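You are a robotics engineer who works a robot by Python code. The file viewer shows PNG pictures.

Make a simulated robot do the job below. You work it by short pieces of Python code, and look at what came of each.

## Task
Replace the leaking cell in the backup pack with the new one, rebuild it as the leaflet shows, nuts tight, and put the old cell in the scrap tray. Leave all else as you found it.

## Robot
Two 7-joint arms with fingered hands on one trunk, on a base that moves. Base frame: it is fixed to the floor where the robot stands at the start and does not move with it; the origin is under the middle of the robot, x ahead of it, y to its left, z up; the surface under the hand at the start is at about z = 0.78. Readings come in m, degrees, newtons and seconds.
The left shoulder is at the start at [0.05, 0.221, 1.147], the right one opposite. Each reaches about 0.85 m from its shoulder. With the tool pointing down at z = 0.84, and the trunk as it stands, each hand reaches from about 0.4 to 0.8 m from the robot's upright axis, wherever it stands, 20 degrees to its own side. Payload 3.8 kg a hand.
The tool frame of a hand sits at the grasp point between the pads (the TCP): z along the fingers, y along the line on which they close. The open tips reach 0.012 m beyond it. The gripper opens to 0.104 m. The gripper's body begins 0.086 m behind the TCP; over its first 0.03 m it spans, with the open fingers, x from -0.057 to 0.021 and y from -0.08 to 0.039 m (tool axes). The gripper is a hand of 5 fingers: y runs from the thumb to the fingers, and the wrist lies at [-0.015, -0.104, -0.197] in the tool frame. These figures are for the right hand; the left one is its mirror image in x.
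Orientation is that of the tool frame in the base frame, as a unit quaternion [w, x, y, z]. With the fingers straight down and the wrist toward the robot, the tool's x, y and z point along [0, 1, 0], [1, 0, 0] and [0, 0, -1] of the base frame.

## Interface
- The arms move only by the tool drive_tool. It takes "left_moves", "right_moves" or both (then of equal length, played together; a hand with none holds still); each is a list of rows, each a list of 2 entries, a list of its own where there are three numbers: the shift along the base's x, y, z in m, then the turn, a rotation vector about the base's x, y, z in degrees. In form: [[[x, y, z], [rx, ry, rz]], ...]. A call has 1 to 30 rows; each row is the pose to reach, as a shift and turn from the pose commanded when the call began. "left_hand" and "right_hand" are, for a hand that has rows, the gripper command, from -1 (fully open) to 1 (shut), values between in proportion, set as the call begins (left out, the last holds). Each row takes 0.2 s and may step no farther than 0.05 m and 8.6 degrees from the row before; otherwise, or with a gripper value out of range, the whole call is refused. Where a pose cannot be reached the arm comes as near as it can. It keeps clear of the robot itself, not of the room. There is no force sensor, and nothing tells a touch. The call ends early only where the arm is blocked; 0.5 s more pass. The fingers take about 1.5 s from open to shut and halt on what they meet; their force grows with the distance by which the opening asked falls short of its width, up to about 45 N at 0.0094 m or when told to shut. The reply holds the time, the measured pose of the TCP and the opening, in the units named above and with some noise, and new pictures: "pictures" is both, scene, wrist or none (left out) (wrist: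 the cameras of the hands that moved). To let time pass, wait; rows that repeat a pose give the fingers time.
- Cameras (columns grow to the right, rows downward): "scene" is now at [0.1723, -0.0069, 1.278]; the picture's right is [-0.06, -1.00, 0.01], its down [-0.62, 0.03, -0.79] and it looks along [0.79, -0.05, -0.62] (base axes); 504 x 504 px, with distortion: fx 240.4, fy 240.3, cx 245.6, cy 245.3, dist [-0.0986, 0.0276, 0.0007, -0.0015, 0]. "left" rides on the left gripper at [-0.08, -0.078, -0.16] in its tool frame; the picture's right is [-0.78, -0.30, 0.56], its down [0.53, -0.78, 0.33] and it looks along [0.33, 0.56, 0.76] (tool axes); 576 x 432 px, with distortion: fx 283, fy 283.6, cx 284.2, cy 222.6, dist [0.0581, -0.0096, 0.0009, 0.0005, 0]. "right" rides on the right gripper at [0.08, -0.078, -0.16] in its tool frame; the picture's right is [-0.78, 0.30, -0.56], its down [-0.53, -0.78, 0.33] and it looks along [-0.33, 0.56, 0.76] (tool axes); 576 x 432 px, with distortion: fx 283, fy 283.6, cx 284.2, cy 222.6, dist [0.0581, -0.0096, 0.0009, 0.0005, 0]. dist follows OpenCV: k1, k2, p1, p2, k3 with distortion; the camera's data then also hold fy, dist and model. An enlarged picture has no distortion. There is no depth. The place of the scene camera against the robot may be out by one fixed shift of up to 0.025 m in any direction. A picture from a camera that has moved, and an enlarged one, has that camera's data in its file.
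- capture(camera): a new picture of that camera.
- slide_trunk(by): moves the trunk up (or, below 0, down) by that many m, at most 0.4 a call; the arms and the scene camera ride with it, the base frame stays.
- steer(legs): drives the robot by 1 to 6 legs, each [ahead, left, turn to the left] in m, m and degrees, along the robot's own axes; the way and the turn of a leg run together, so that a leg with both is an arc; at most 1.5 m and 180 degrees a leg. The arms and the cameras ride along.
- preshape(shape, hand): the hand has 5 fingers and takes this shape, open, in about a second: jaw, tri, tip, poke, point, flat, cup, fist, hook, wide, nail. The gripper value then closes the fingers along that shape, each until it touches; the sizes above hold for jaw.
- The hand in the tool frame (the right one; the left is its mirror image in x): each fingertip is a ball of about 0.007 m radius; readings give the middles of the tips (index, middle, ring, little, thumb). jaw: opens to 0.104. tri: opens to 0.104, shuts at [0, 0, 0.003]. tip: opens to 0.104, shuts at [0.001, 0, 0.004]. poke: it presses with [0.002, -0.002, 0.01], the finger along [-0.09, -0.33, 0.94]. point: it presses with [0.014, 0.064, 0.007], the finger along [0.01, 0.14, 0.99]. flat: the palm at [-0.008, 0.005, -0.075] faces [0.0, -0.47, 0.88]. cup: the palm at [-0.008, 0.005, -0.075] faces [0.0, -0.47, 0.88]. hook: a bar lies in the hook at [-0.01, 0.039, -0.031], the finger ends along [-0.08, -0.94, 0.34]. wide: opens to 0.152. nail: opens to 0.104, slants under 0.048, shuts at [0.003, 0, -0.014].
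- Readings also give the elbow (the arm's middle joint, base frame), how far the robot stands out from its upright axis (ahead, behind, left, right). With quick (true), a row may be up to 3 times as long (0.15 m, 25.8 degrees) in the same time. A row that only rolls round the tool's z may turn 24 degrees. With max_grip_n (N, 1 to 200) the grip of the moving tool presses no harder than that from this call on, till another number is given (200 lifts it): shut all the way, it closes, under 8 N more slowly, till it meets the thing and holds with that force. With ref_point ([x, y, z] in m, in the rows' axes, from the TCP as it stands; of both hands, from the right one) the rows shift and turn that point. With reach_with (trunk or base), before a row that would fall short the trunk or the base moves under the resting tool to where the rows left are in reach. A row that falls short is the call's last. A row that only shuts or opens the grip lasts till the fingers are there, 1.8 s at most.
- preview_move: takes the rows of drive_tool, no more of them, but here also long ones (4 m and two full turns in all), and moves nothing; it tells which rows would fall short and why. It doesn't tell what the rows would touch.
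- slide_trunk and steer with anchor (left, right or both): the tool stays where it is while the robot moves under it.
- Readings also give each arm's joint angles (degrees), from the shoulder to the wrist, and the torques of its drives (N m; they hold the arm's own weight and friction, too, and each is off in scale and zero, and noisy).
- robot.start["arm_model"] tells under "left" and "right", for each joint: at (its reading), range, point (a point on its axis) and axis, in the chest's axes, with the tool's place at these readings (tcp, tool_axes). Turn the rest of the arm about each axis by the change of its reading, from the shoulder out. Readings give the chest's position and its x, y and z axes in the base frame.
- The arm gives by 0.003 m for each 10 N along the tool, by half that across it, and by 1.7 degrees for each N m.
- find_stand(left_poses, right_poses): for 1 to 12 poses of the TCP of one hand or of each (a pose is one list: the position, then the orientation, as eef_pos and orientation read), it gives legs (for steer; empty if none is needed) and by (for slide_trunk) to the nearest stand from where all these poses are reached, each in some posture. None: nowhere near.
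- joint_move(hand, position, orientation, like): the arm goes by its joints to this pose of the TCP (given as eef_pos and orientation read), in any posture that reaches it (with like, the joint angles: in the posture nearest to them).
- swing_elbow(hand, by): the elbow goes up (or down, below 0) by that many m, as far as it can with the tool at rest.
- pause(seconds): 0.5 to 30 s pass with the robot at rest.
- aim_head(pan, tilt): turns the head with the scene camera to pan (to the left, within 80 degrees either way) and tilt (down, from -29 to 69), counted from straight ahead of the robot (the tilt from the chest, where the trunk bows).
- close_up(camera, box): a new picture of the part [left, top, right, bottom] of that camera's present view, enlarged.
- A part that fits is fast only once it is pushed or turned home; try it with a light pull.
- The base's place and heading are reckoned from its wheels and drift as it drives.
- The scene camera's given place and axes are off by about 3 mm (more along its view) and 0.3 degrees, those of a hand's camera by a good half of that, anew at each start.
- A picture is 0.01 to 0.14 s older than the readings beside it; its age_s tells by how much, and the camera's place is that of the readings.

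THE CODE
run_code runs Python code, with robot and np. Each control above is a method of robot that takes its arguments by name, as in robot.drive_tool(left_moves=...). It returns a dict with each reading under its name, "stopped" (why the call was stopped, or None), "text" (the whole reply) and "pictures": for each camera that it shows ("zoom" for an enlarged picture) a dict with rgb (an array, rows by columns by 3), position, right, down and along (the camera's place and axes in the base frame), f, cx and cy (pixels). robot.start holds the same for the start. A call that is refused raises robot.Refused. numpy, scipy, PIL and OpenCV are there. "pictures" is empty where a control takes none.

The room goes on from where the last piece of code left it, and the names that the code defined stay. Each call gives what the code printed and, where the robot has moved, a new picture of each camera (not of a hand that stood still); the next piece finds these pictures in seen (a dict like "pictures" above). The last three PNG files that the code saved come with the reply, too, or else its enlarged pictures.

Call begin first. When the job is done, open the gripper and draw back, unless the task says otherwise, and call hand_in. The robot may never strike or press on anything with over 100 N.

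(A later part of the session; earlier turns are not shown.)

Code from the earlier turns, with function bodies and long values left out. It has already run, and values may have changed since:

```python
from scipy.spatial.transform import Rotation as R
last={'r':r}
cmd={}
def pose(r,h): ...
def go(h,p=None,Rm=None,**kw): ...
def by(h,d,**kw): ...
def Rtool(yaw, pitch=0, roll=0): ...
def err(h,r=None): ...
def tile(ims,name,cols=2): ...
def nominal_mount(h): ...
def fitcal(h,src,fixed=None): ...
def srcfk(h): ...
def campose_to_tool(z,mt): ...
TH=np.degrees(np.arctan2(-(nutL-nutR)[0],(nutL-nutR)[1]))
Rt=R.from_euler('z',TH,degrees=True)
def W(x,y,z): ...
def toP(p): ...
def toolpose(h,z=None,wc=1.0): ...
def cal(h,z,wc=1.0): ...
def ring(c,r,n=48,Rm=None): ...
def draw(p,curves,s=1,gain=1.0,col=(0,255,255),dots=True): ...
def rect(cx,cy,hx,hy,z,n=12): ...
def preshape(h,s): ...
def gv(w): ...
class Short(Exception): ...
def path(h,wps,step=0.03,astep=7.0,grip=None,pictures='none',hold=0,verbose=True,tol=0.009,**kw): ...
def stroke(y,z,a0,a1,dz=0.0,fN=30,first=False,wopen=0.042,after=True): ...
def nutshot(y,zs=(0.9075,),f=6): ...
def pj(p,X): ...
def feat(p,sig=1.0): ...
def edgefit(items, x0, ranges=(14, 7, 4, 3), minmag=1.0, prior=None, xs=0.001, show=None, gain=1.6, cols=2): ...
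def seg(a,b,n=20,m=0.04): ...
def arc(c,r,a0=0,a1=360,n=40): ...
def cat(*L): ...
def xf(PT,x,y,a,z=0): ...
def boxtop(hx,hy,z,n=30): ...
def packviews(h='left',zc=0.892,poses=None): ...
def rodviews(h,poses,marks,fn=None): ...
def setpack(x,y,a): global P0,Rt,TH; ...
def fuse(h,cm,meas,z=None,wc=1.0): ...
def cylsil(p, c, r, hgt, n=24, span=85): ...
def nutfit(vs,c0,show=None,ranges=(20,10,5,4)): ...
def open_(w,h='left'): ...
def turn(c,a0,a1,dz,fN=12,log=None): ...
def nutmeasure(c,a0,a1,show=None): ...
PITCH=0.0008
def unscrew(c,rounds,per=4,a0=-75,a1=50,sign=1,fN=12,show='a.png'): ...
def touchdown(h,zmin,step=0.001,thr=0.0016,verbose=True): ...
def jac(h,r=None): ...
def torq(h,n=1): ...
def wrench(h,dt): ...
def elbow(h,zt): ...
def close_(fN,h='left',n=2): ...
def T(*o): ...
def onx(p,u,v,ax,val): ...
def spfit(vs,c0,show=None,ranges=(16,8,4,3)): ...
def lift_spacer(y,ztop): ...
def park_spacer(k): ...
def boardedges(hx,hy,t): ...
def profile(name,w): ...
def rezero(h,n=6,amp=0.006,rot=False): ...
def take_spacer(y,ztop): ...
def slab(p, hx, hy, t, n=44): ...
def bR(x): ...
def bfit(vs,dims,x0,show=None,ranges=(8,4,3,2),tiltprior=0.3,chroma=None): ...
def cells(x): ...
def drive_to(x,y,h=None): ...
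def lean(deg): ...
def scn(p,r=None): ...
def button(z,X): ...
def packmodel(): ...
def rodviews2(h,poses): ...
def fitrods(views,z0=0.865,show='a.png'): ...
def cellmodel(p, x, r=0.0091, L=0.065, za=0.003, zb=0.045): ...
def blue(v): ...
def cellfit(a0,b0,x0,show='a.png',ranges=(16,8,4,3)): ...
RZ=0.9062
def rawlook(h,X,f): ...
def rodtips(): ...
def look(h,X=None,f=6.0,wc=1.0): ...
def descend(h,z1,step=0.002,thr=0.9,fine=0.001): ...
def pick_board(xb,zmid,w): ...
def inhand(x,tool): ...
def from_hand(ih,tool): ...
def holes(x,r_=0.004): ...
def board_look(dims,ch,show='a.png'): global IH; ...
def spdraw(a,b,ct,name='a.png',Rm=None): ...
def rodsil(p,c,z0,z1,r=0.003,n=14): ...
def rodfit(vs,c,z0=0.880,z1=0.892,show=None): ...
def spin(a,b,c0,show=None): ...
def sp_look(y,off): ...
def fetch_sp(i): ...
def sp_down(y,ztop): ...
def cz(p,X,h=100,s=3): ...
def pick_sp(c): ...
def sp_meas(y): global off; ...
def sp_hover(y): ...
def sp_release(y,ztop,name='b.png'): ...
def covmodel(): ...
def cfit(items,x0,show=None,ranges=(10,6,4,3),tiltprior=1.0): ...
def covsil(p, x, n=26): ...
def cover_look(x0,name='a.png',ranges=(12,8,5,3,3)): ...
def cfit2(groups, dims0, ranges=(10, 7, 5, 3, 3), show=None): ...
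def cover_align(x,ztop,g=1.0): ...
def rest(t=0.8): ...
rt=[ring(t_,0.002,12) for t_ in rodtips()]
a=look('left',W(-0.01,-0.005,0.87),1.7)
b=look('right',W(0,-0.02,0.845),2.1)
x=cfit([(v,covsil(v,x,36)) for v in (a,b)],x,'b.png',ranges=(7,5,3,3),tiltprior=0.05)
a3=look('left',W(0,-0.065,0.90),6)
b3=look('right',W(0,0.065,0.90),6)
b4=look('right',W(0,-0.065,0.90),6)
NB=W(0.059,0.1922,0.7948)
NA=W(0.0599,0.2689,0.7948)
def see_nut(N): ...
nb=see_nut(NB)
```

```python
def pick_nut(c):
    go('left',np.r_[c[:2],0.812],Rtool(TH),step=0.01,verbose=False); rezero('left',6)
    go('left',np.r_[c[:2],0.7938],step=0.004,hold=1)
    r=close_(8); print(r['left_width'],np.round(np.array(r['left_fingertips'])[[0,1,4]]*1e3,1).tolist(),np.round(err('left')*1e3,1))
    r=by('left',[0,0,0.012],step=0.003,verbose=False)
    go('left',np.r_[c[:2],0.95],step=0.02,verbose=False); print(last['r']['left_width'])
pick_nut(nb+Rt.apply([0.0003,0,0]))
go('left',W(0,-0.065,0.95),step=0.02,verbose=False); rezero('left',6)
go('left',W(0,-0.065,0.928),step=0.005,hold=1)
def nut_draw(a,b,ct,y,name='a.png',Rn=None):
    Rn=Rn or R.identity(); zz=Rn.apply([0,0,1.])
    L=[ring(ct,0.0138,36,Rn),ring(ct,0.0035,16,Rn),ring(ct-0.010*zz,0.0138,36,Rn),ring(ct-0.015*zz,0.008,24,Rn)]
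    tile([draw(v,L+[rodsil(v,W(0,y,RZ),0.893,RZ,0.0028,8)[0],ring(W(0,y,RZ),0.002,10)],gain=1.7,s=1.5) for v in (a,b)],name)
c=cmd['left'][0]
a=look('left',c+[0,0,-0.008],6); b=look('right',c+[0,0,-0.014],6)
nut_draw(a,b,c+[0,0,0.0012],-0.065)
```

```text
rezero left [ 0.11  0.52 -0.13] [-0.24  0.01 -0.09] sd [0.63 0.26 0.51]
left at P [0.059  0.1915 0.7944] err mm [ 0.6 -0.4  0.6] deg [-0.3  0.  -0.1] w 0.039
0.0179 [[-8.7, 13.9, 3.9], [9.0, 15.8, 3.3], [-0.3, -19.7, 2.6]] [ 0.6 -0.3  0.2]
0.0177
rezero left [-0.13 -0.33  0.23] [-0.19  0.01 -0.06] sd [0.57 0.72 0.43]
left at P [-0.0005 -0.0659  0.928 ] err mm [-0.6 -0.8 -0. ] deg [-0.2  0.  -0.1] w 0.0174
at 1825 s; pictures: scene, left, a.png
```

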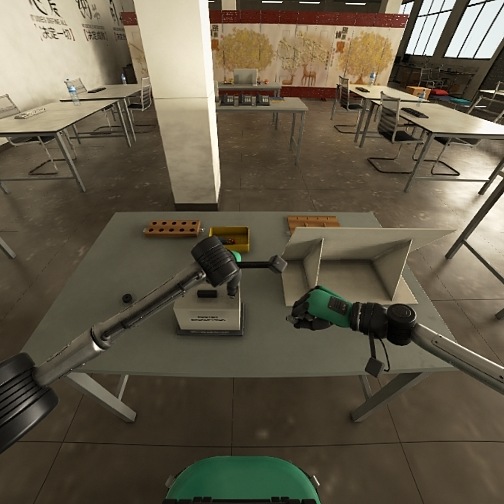

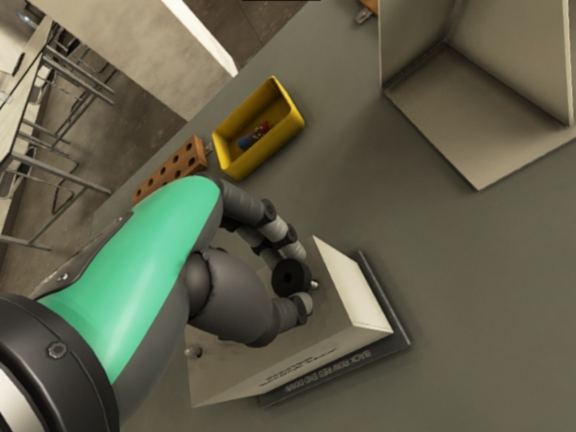

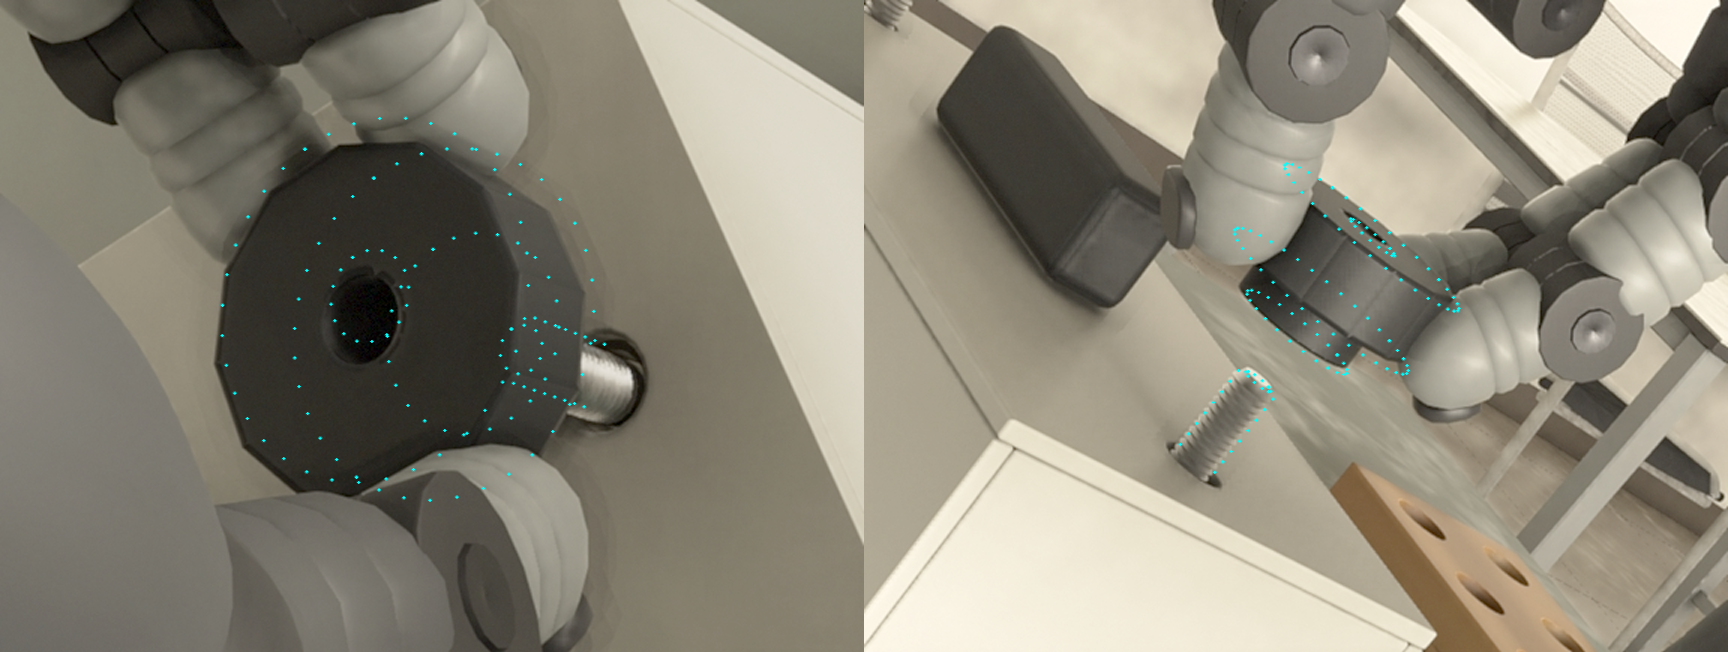

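```python
def gam(p):
    q=dict(p); q.pop('_f1',None); q['rgb']=np.clip(255*(p['rgb']/255.)**(1/1.8),0,255).astype(np.uint8); return q
def nutin(a,b,c0,show=None,ranges=(10,6,4,3)):
    qa,qb=gam(a),gam(b)
    def T(x,PT): M=R.from_rotvec([x[3],x[4],0]).as_matrix(); return PT[0]@M.T+x[:3],PT[1]@M.T
    va=c0-a['position']; aza=np.degrees(np.arctan2(va[1],va[0])); vb=c0-b['position']; azb=np.degrees(np.arctan2(vb[1],vb[0]))
    s=np.array([-np.sin(np.radians(azb)),np.cos(np.radians(azb)),0])
    A=cat(arc([0,0,0],0.0033,0,360,28),arc([0,0,0],0.0137,aza-60,aza+70,24),arc([0,0,-0.010],0.0137,aza+180-35,aza+180+60,16))
    B_=cat(arc([0,0,-0.015],0.008,azb+180-85,azb+180+85,24),seg(0.008*s+[0,0,-0.0145],0.008*s+[0,0,-0.012],5),seg(-0.008*s+[0,0,-0.0145],-0.008*s+[0,0,-0.012],5),arc([0,0,-0.010],0.0137,azb+180+35,azb+180+85,8),arc([0,0,0],0.0137,azb-40,azb+40,12))
    x,info=edgefit([(qa,lambda x:T(x,A),0),(qb,lambda x:T(x,B_),0)],np.r_[c0,0,0],xs=[1e-3]*3+[1e-2]*2,ranges=ranges,show=show,minmag=1.5,gain=1.0,prior=lambda x:np.degrees(x[3:5])*1.0)
    return x,info
def nut_meas(y,off0,name='a.png'):
    c=cmd['left'][0]
    a=look('left',c+[0,0,-0.008],6); b=look('right',c+[0,0,-0.014],6)
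    best=max([nutin(a,b,c+off0+Rt.apply([dx,dy,0])) for dx,dy in ((0,0),(0.001,0),(-0.001,0),(0,0.001),(0,-0.001))],key=lambda t:t[1]['inl'])
    x,info=best; Rn=R.from_rotvec([x[3],x[4],0]); bot=x[:3]+Rn.apply([0,0,-0.015])
    print(info,'top',np.round(toP(x[:3])*1e3,1),'tilt',np.round(np.degrees(x[3:]),1),'bottom-rod',np.round(Rt.inv().apply(bot-W(0,y,RZ))*1e3,1))
    nut_draw(a,b,x[:3],y,name,Rn); return x,bot
noff=Rt.apply([-0.0012,0.001,0.0012])
xn,bot=nut_meas(-0.065,noff,'b.png'); noff=xn[:3]-cmd['left'][0]
d=W(0,-0.065,RZ+0.002)-bot
go('left',cmd['left'][0]+d,step=0.003,hold=1)
xn,bot=nut_meas(-0.065,noff)
```

```text
{'n': 88, 'inl': 79, 'rms': 0.5434626414748046} top [ -1.4 -63.8 929.4] tilt [-1.7 -1.4] bottom-rod [-0.9  0.8  8.2]
left at P [ 0.0009 -0.0652  0.9207] err mm [ 0.   0.6 -1.1] deg [-0.2  0.  -0.1] w 0.0174
{'n': 87, 'inl': 77, 'rms': 0.5042342474671209} top [  0.3 -64.1 922.4] tilt [-1.8 -1.7] bottom-rod [0.8 0.5 1.2]
at 1826 s; pictures: scene, left, b.png, a.png
```

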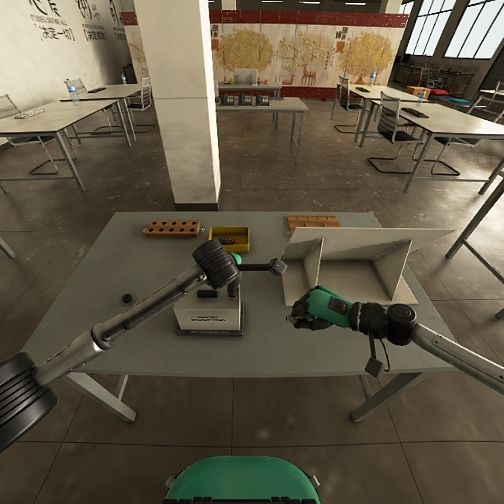

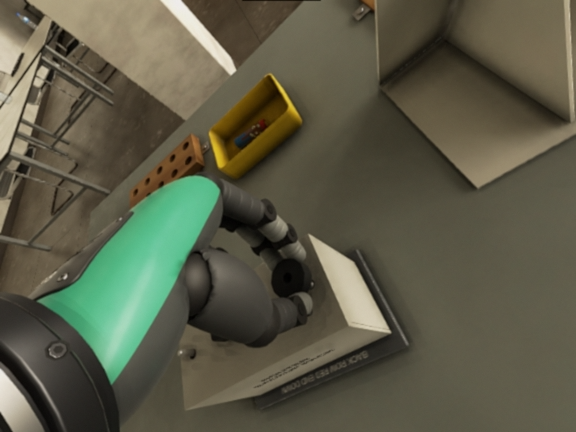

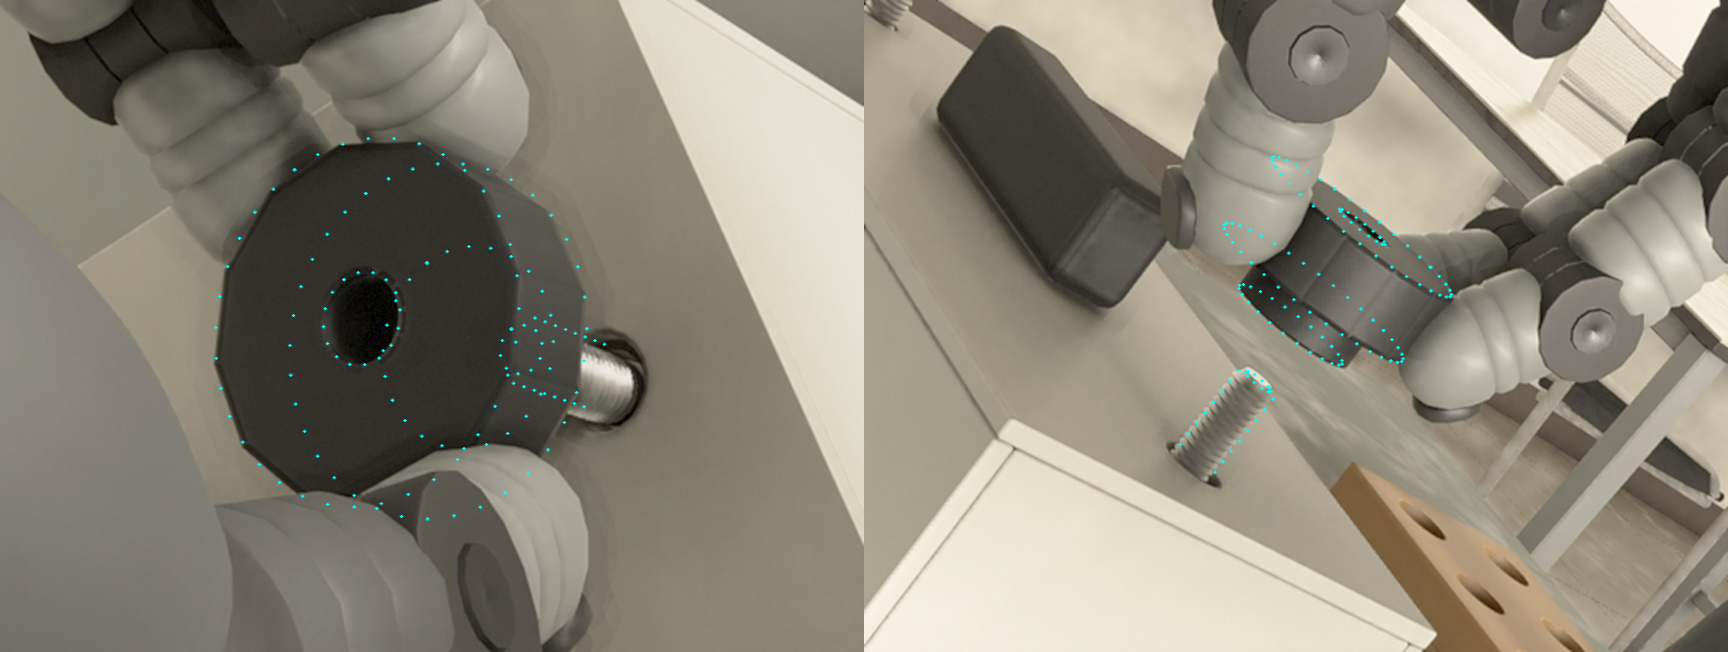

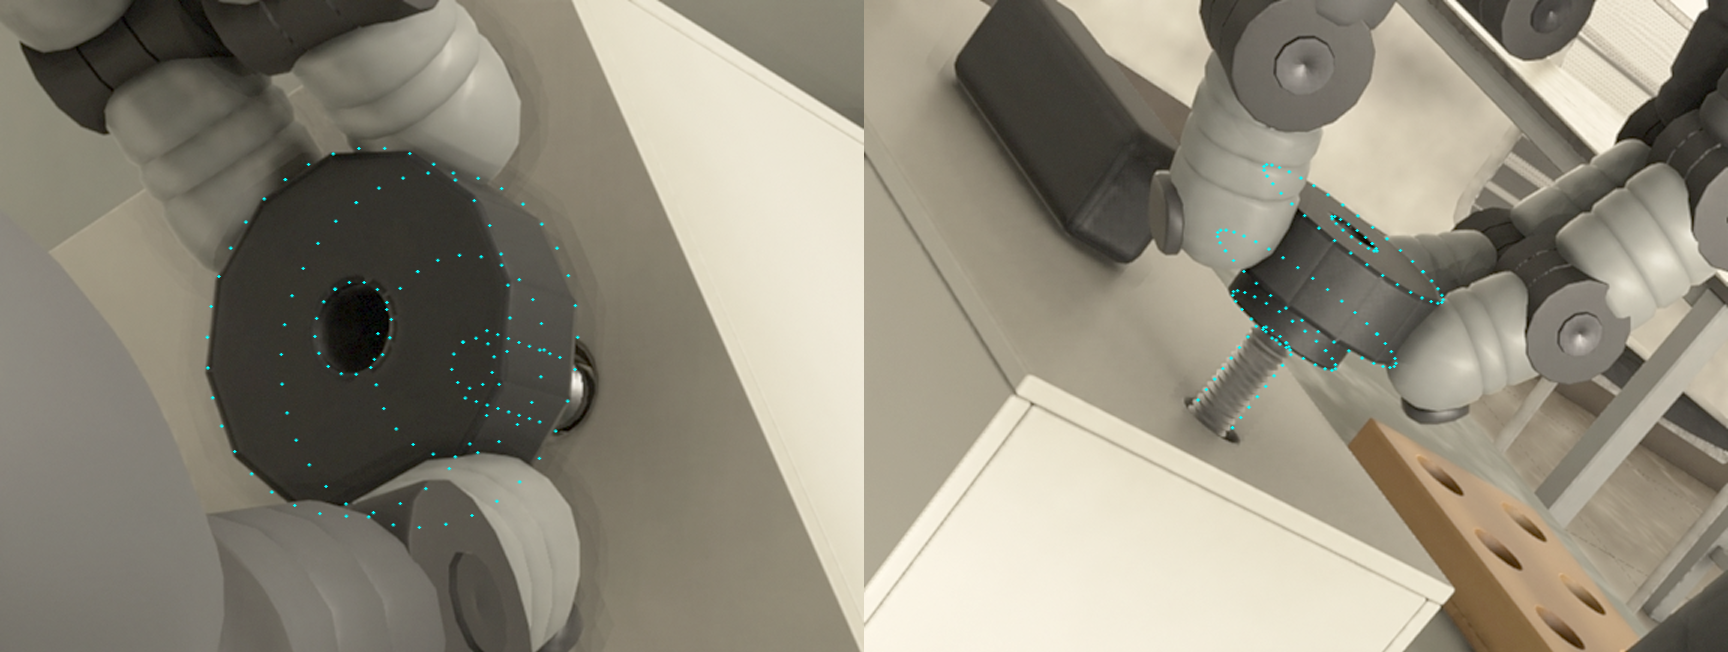

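```python
by('left',Rt.apply([-0.0006,-0.0006,0]),verbose=False)
o=descend('left',0.9085,step=0.001,fine=0.001)
xn,bot=nut_meas(-0.065,noff); print(last['r']['left_width'])
```

```text
force stop
[(920.3, 1.0, -0.9), (919.3, -0.0, -1.0), (918.3, -0.3, -0.7), (917.3, -0.4, -1.0), (916.3, 1.5, -0.4), (915.3, -0.3, 1.7), (914.3, 0.6, -0.4), (913.3, 1.4, 0.1), (912.3, -0.3, -0.6), (911.3, -0.5, -0.7), (910.3, 0.4, -1.4), (909.3, 0.8, -1.3), (908.5, 1.2, -3.0)]
{'n': 89, 'inl': 71, 'rms': 0.4950243428479856} top [ -0.4 -65.4 911.4] tilt [-0.6 -0.3] bottom-rod [-0.3 -0.5 -9.8]
0.0172
at 1834 s; pictures: scene, left, a.png
```

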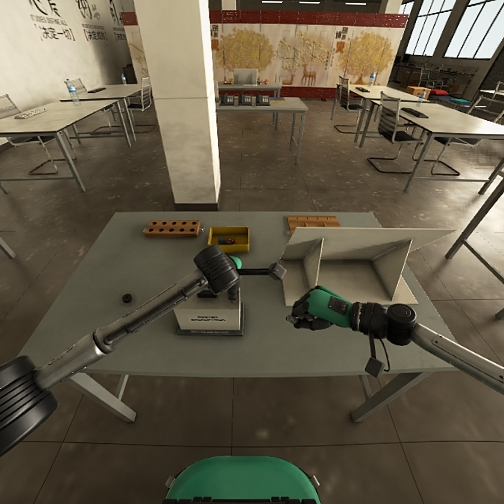

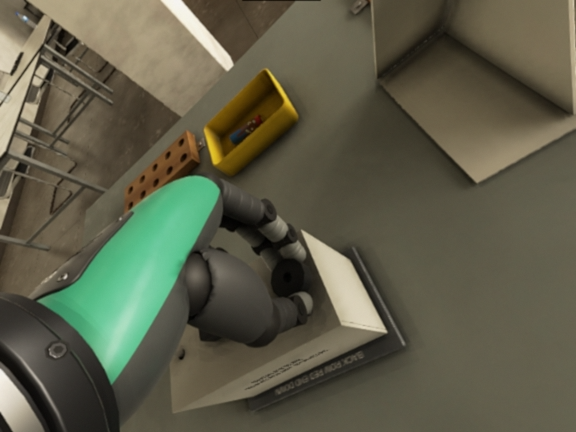

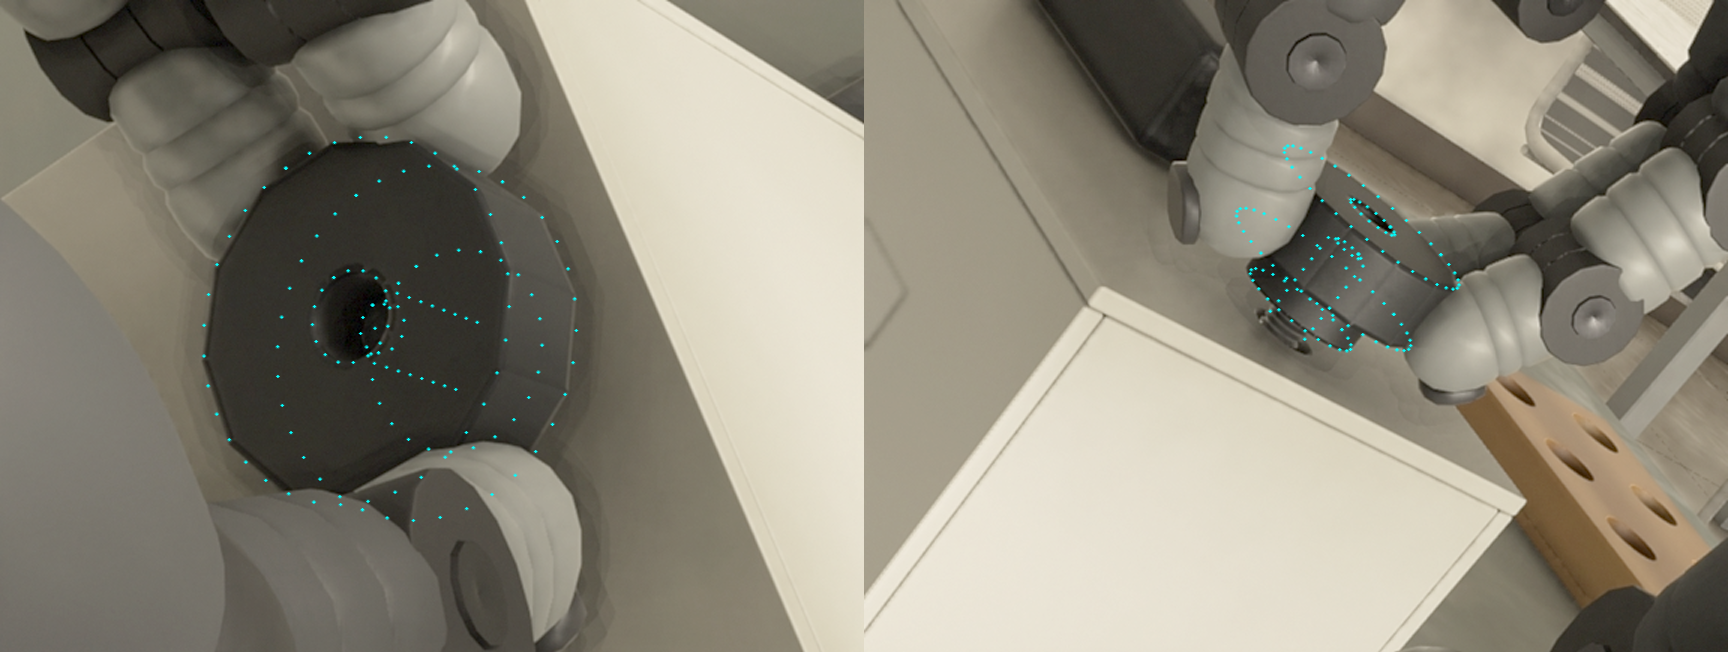

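```python
def rot_about(c,da,dz,astep=6,h='left'):
    p,Rm=cmd[h]; n=max(1,int(np.ceil(abs(da)/astep))); wps=[]
    for k in range(1,n+1):
        Q=R.from_euler('z',da*k/n,degrees=True); wps.append((np.r_[(c+Q.apply(p-c))[:2],p[2]+dz*k/n],Q*Rm))
    return path(h,wps,astep=8,verbose=False)
RC=W(-0.0002,-0.0652,0.9114)
r=rot_about(RC,-60,-0.0002); print(r['left_width'],np.round(err('left')*1e3,1),np.round(np.array(r['left_fingertips'])[[0,1,4]]*1e3,1).tolist())
open_(0.042); open_(0.042)
def nut_side(c,name=None):
    # height and place of a free-standing nut from both hand cameras
    a=look('left',c+[0,0,-0.006],6); b=look('right',c+[0,0,-0.010],6)
    x,info=nutin(a,b,c,None,ranges=(7,5,3,3)); print('nut',np.round(toP(x[:3])*1e3,2),'tilt',np.round(np.degrees(x[3:]),1),info['inl'])
    if name: nut_draw(a,b,x[:3],float(np.sign(toP(c)[1]))*0.065,name)
    return x[:3]
go('left',RC+[0,0,0.015],Rtool(TH),astep=10,step=0.005,verbose=False)
n1=nut_side(RC)
def strokes(c,n,a0,a1,fN=12,press=0.0012):
    dz=-PITCH*abs(a1-a0)/360
    for j in range(n):
        cc=c+[0,0,dz*j]
        p=np.array([cc[0],cc[1],cc[2]-0.001])
        go('left',p,Rtool(TH+a0),astep=10,verbose=False)
        r=close_(fN); w0=r['left_width']
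        r=go('left',p+[0,0,dz-press],Rtool(TH+a1),astep=7,verbose=False)
        p_,Rm=pose(r,'left'); ea=np.degrees((Rm*cmd['left'][1].inv()).as_rotvec()); e=err('left'); t_=np.array(r['left_fingertips'])[[0,1,4]]
        print('w %.1f>%.1f e %s ea %.1f tips y %s x %s'%(w0*1e3,r['left_width']*1e3,np.round(e*1e3,1),ea[2],np.round(t_[:,1]*1e3),np.round(t_[:,0]*1e3)),r['left_joint torques'][4:])
        open_(0.042)
        if np.linalg.norm(e)>0.004 or r['left_width']<0.012: print('odd'); return False
    return True
strokes(RC,3,45,-62)
go('left',RC+[0,0,0.015],Rtool(TH),astep=10,step=0.005,verbose=False)
n2=nut_side(RC,'a.png')
```

```text
0.0162 [-0.1 -1.4  0.9] [[-7.4, 13.8, 5.3], [8.4, 16.2, 3.4], [0.0, -18.7, 3.6]]
Traceback (most recent call last):
  File "code179", line 15, in <module>
    go('left',RC+[0,0,0.015],Rtool(TH),astep=10,step=0.005,verbose=False)
    ~~^^^^^^^^^^^^^^^^^^^^^^^^^^^^^^^^^^^^^^^^^^^^^^^^^^^^^^^^^^^^^^^^^^^
  File "code14", line 37, in go
    def go(h,p=None,Rm=None,**kw): return path(h,[(p,Rm)],**kw)
                                          ~~~~^^^^^^^^^^^^^^^^^
  File "code58", line 9, in path
    r=robot.drive_tool(**a,**kw); last['r']=r
Refused: row 1 steps farther than a row can; nothing moved
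at 1838 s; pictures: scene, left
```

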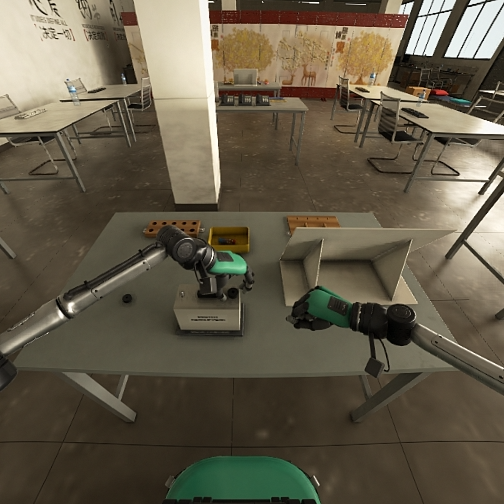

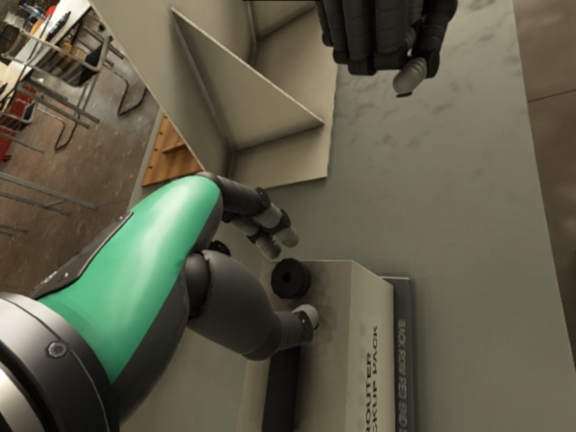

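```python
def nut_side(c,name=None):
    a=look('left',c+[0,0,-0.006],6); b=look('right',c+[0,0,-0.010],6)
    x,info=nutin(a,b,c,None,ranges=(7,5,3,3)); print('nut',np.round(toP(x[:3])*1e3,2),'tilt',np.round(np.degrees(x[3:]),1),info['inl'])
    if name: nut_draw(a,b,x[:3],float(np.sign(toP(c)[1]))*0.065,name)
    return x[:3]
def strokes(c,n,a0,a1,fN=12,press=0.0012):
    dz=-PITCH*abs(a1-a0)/360
    for j in range(n):
        cc=c+[0,0,dz*j]
        p=np.array([cc[0],cc[1],cc[2]-0.001])
        go('left',p,Rtool(TH+a0),astep=8,verbose=False)
        r=close_(fN); w0=r['left_width']
        r=go('left',p+[0,0,dz-press],Rtool(TH+a1),astep=7,verbose=False)
        p_,Rm=pose(r,'left'); ea=np.degrees((Rm*cmd['left'][1].inv()).as_rotvec()); e=err('left'); t_=np.array(r['left_fingertips'])[[0,1,4]]
        print('w %.1f>%.1f e %s ea %.1f tips y %s x %s'%(w0*1e3,r['left_width']*1e3,np.round(e*1e3,1),ea[2],np.round(t_[:,1]*1e3),np.round(t_[:,0]*1e3)),r['left_joint torques'][4:])
        open_(0.042)
        if np.linalg.norm(e)>0.004 or r['left_width']<0.012: print('odd'); return False
    return True
def nut_check(c,name='a.png'):
    go('left',c+[0,0,0.015],Rtool(TH),astep=8,step=0.005,verbose=False,hold=1)
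    return nut_side(c,name)
n1=nut_check(RC,'b.png')
strokes(RC,3,45,-62)
n2=nut_check(RC)
```

```text
nut [ -0.65 -65.3  911.27] tilt [-0.6 -0.2] 70
w 18.4>18.4 e [ 0.3 -0.6  1.4] ea -0.2 tips y [ 15.  15. -20.] x [-9.  9. -1.] [-0.13, 0.19, 0.0]
w 22.1>19.8 e [0.  0.8 1.2] ea -0.2 tips y [ 16.  16. -17.] x [-9.  9.  0.] [0.52, 0.61, 0.18]
w 20.7>21.0 e [-0.9 -0.3  2.1] ea -0.0 tips y [ 15.  18. -18.] x [-9.  9.  0.] [-0.56, 0.71, -0.02]
nut [ -0.21 -65.62 910.52] tilt [-0.2  0.9] 64
at 1876 s; pictures: scene, left, b.png, a.png
```

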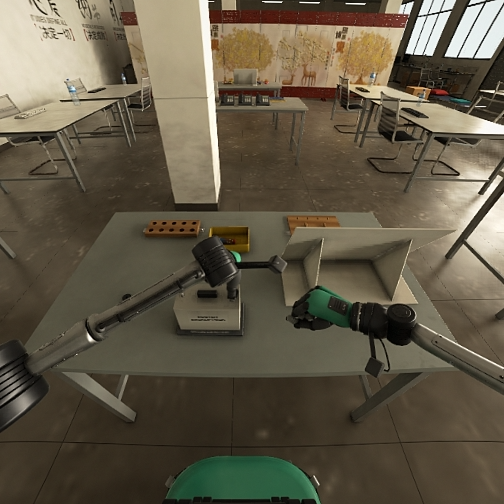

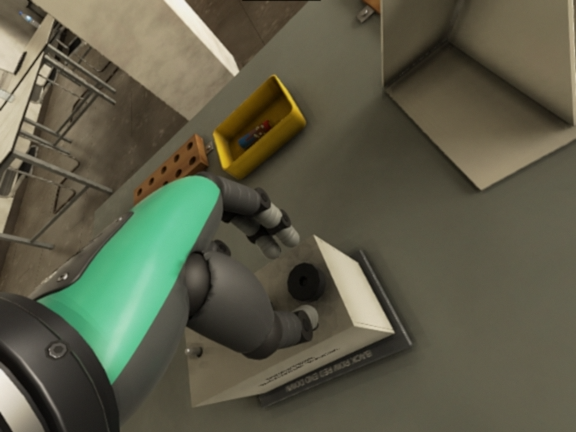

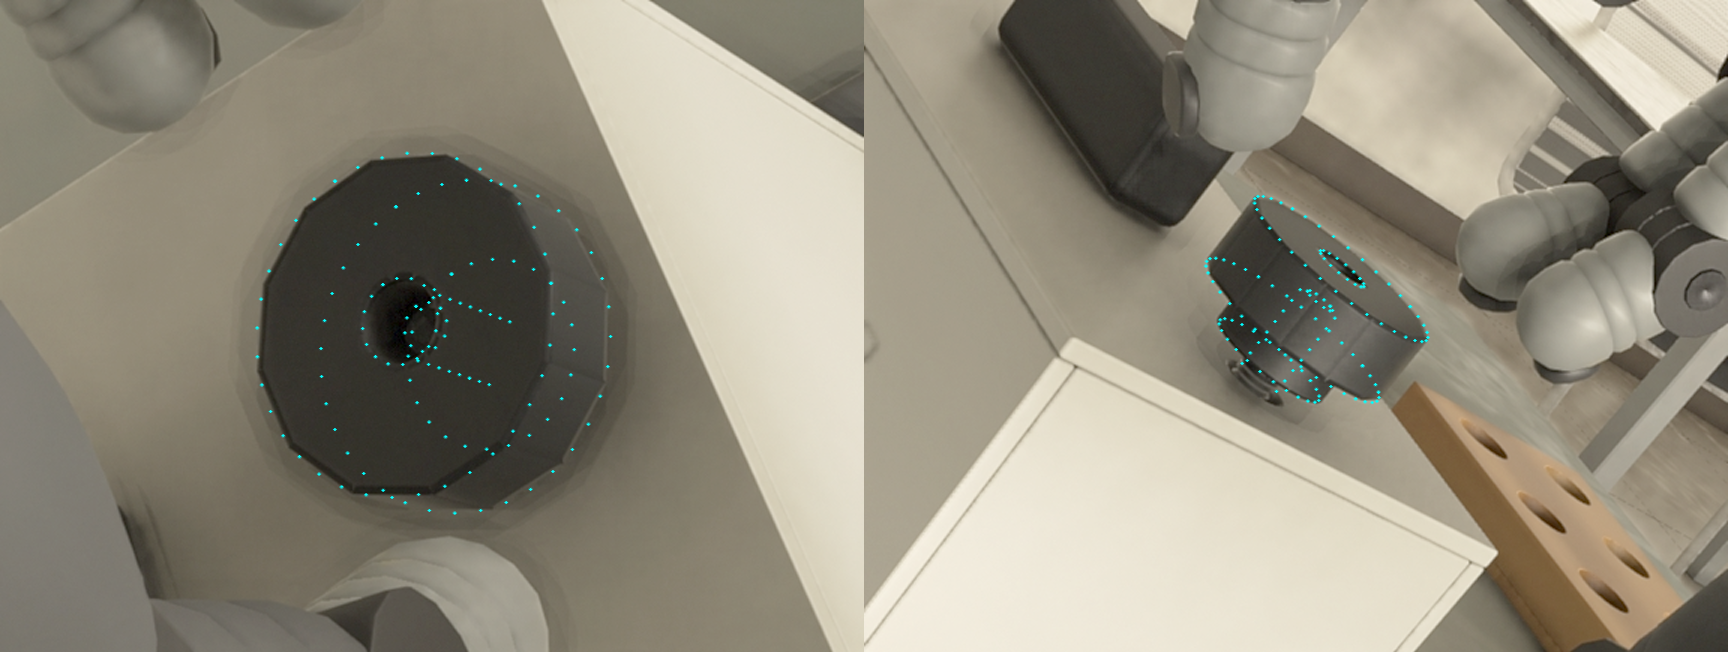

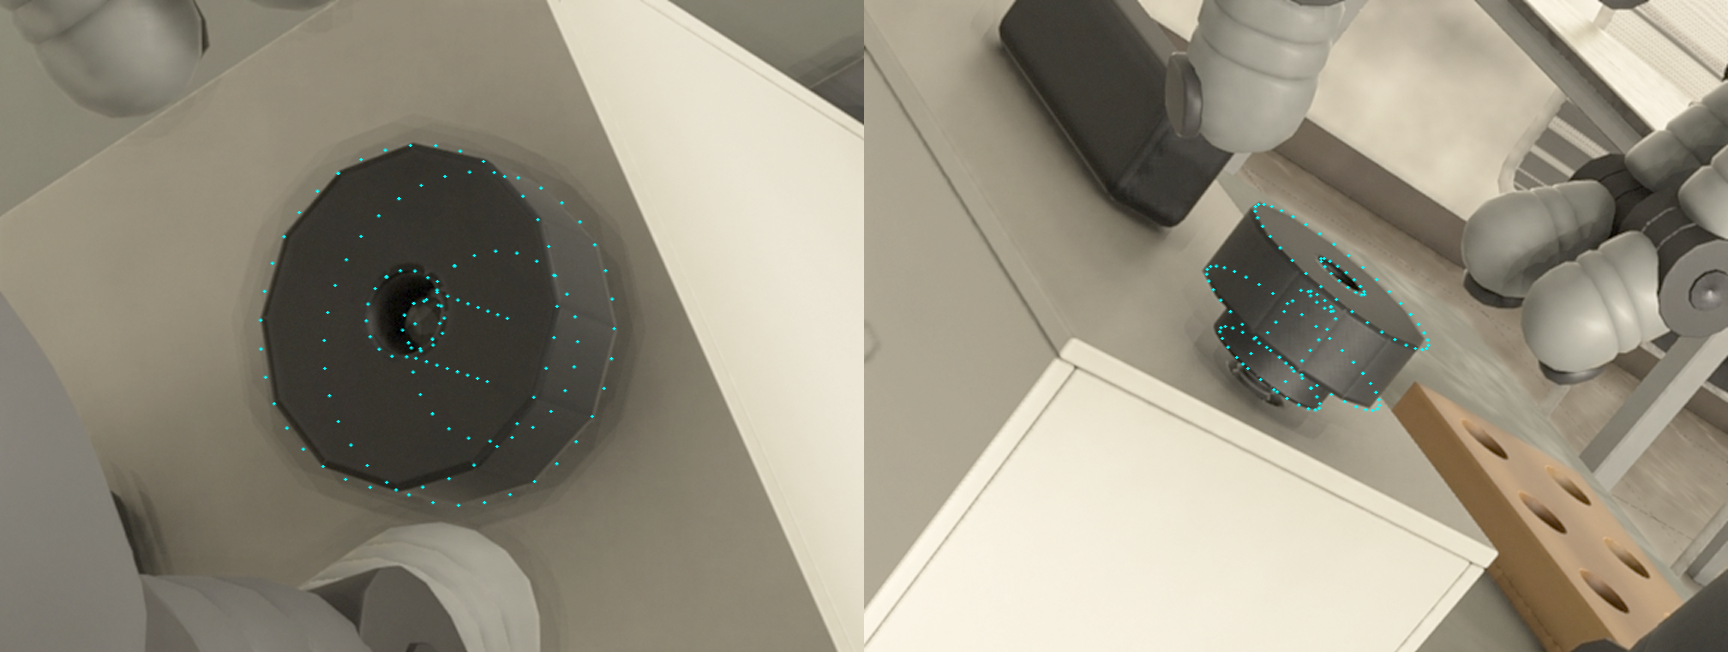

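```python
c=np.r_[RC[:2],n2[2]]
ok=strokes(c,5,45,-62,press=0.0005)
n3=nut_check(c-[0,0,0.0012],'b.png')
if ok and abs(n3[2]-(n2[2]-0.0012))<0.0006:
    ok=strokes(np.r_[RC[:2],n3[2]],4,45,-62,press=0.0005)
    n4=nut_check(np.r_[RC[:2],n3[2]-0.001])
```

```text
w 19.8>18.3 e [-0.7 -0.3  1.2] ea -0.0 tips y [ 16.  15. -18.] x [-9.  9. -1.] [-0.24, 0.33, 0.05]
w 18.7>19.8 e [0.9 0.2 0.2] ea -0.0 tips y [ 16.  14. -19.] x [-8. 10.  1.] [0.16, -0.09, 0.03]
w 18.5>18.1 e [-0.1 -0.4  0.1] ea 0.1 tips y [ 14.  15. -19.] x [-9.  9. -2.] [-0.18, 0.11, 0.02]
w 19.7>19.5 e [ 1.2 -1.   1.2] ea -0.2 tips y [ 16.  14. -19.] x [-9. 10. -0.] [0.27, 0.15, 0.17]
w 19.8>19.3 e [ 0.9 -0.5  0.4] ea -0.2 tips y [ 16.  16. -20.] x [-9.  9.  0.] [0.21, 0.4, 0.1]
nut [ -0.86 -65.35 909.08] tilt [-0.5  0.3] 64
w 20.7>18.5 e [-0.4 -0.8  1.7] ea -0.0 tips y [ 15.  16. -18.] x [-9.  8. -0.] [-0.12, 0.35, -0.02]
w 17.9>17.9 e [0.5 0.3 0.1] ea 0.2 tips y [ 15.  15. -18.] x [-10.   9.   0.] [-0.06, 0.55, 0.04]
w 18.8>20.1 e [-0.4 -0.3  0.9] ea -0.2 tips y [ 17.  14. -18.] x [-8.  9.  1.] [0.44, 0.01, 0.12]
w 19.1>20.4 e [-2.  -1.1  1.5] ea -0.0 tips y [ 15.  16. -18.] x [-8.  7.  0.] [-0.17, 0.18, 0.03]
nut [  0.4  -64.78 907.72] tilt [-0.3  1.4] 67
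at 1980 s; pictures: scene, left, b.png, a.png
```

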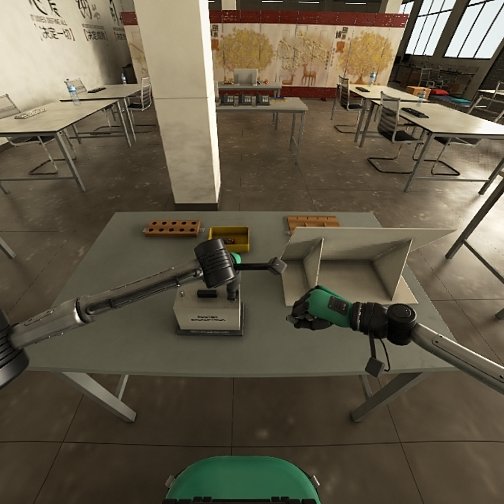

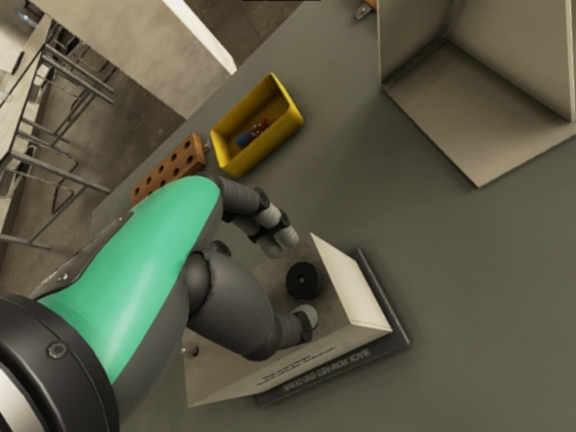

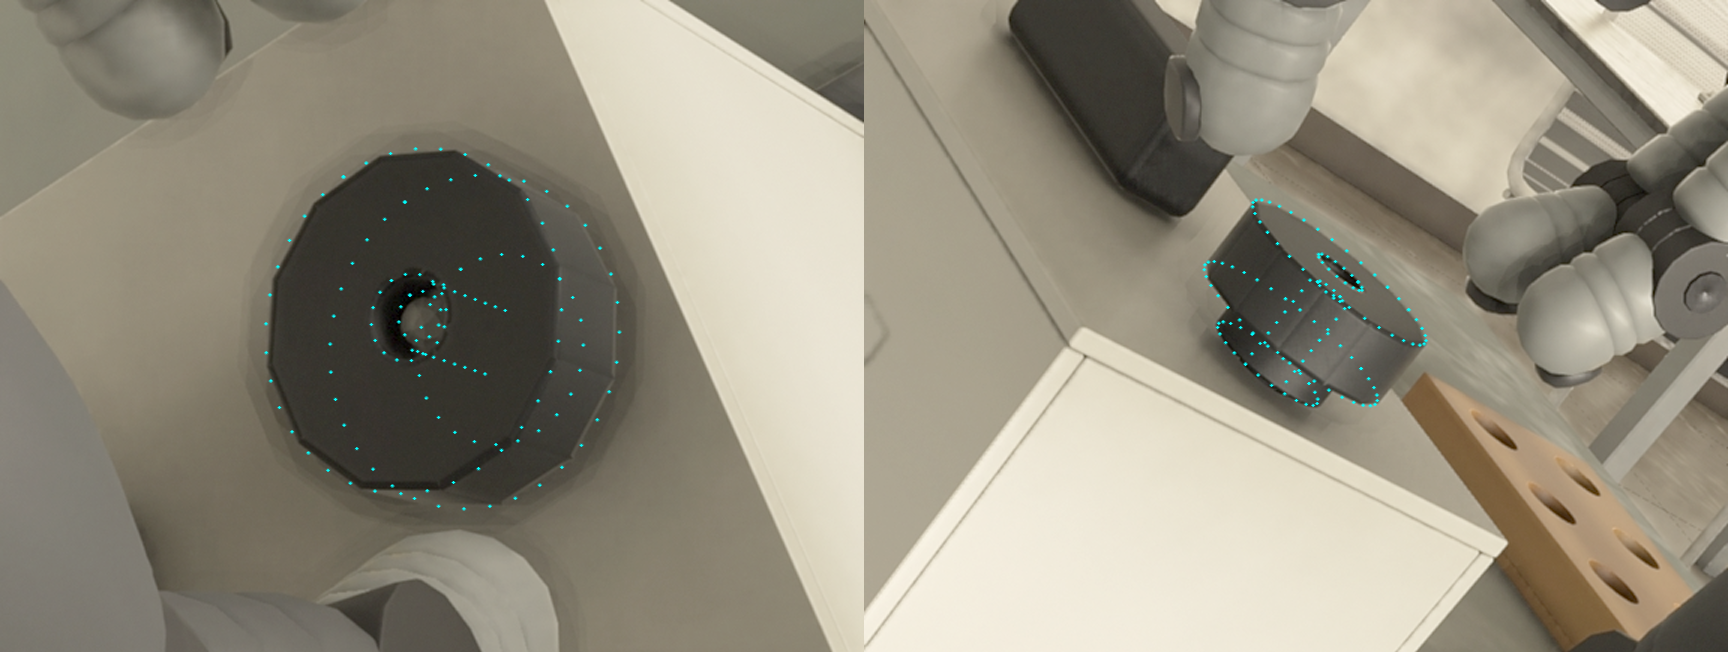

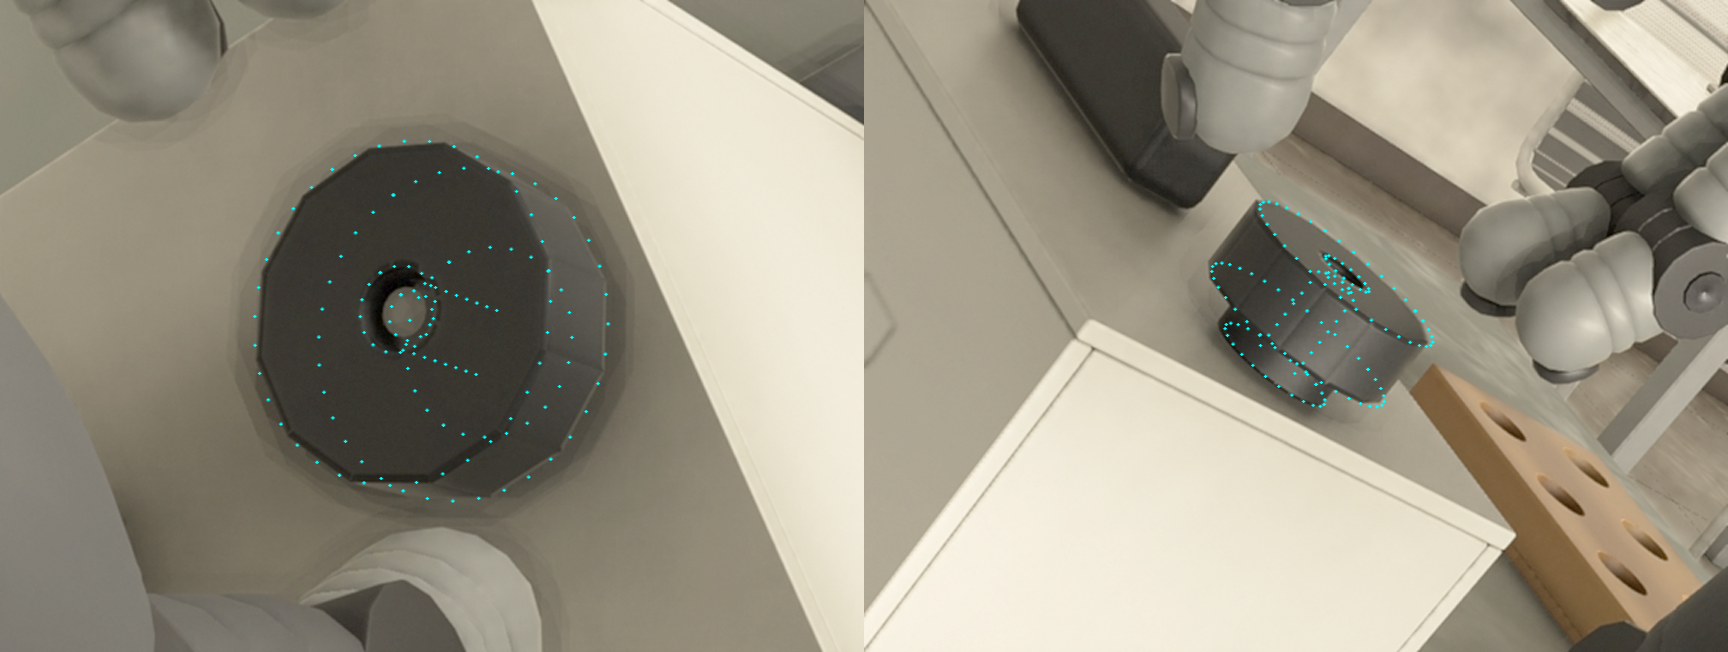

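```python
go('left',W(0,-0.065,0.96),verbose=False)
na=see_nut(NA)
assert np.linalg.norm(na-NA)<0.003
pick_nut(na+Rt.apply([0.0006,0,0]))
go('left',W(0,0.065,0.95),step=0.02,verbose=False); rezero('left',6)
go('left',W(0.0005,0.0645,0.928),step=0.005,hold=1)
noff=Rt.apply([-0.0008,0.0005,0.0012])
xn,bot=nut_meas(0.065,noff,'b.png'); noff=xn[:3]-cmd['left'][0]
```

```text
elbow [37.0, 58.1, -36.5, 91.8, 51.0, -58.9, 22.9] [0.2458, 0.3173, 1.1449] [-1. -0.  0.]
[ 60.  268.5 794.6] {'n': 65, 'inl': 32, 'rms': 0.5771673368045047}
rezero left [-0.92  0.76  0.43] [-0.06  0.26 -0.06] sd [0.51 0.42 0.24]
left at P [0.0614 0.2675 0.7946] err mm [ 0.7 -1.1  0.8] deg [ 0.   0.3 -0.1] w 0.0429
0.0184 [[-9.1, 16.5, 4.8], [9.1, 16.0, 4.4], [0.4, -19.0, 3.9]] [ 0.9 -1.   0.9]
0.0186
rezero left [ 0.97 -0.66 -0.07] [-0.01  0.18  0.02] sd [0.63 0.52 0.78]
left at P [0.0002 0.0639 0.9278] err mm [-0.3 -0.5 -0.2] deg [0.  0.2 0. ] w 0.0182
{'n': 80, 'inl': 71, 'rms': 0.5593933290535238} top [ -0.   65.  928.8] tilt [1.1 0.8] bottom-rod [-0.3  0.3  7.6]
at 2009 s; pictures: scene, left, a.png, b.png
```

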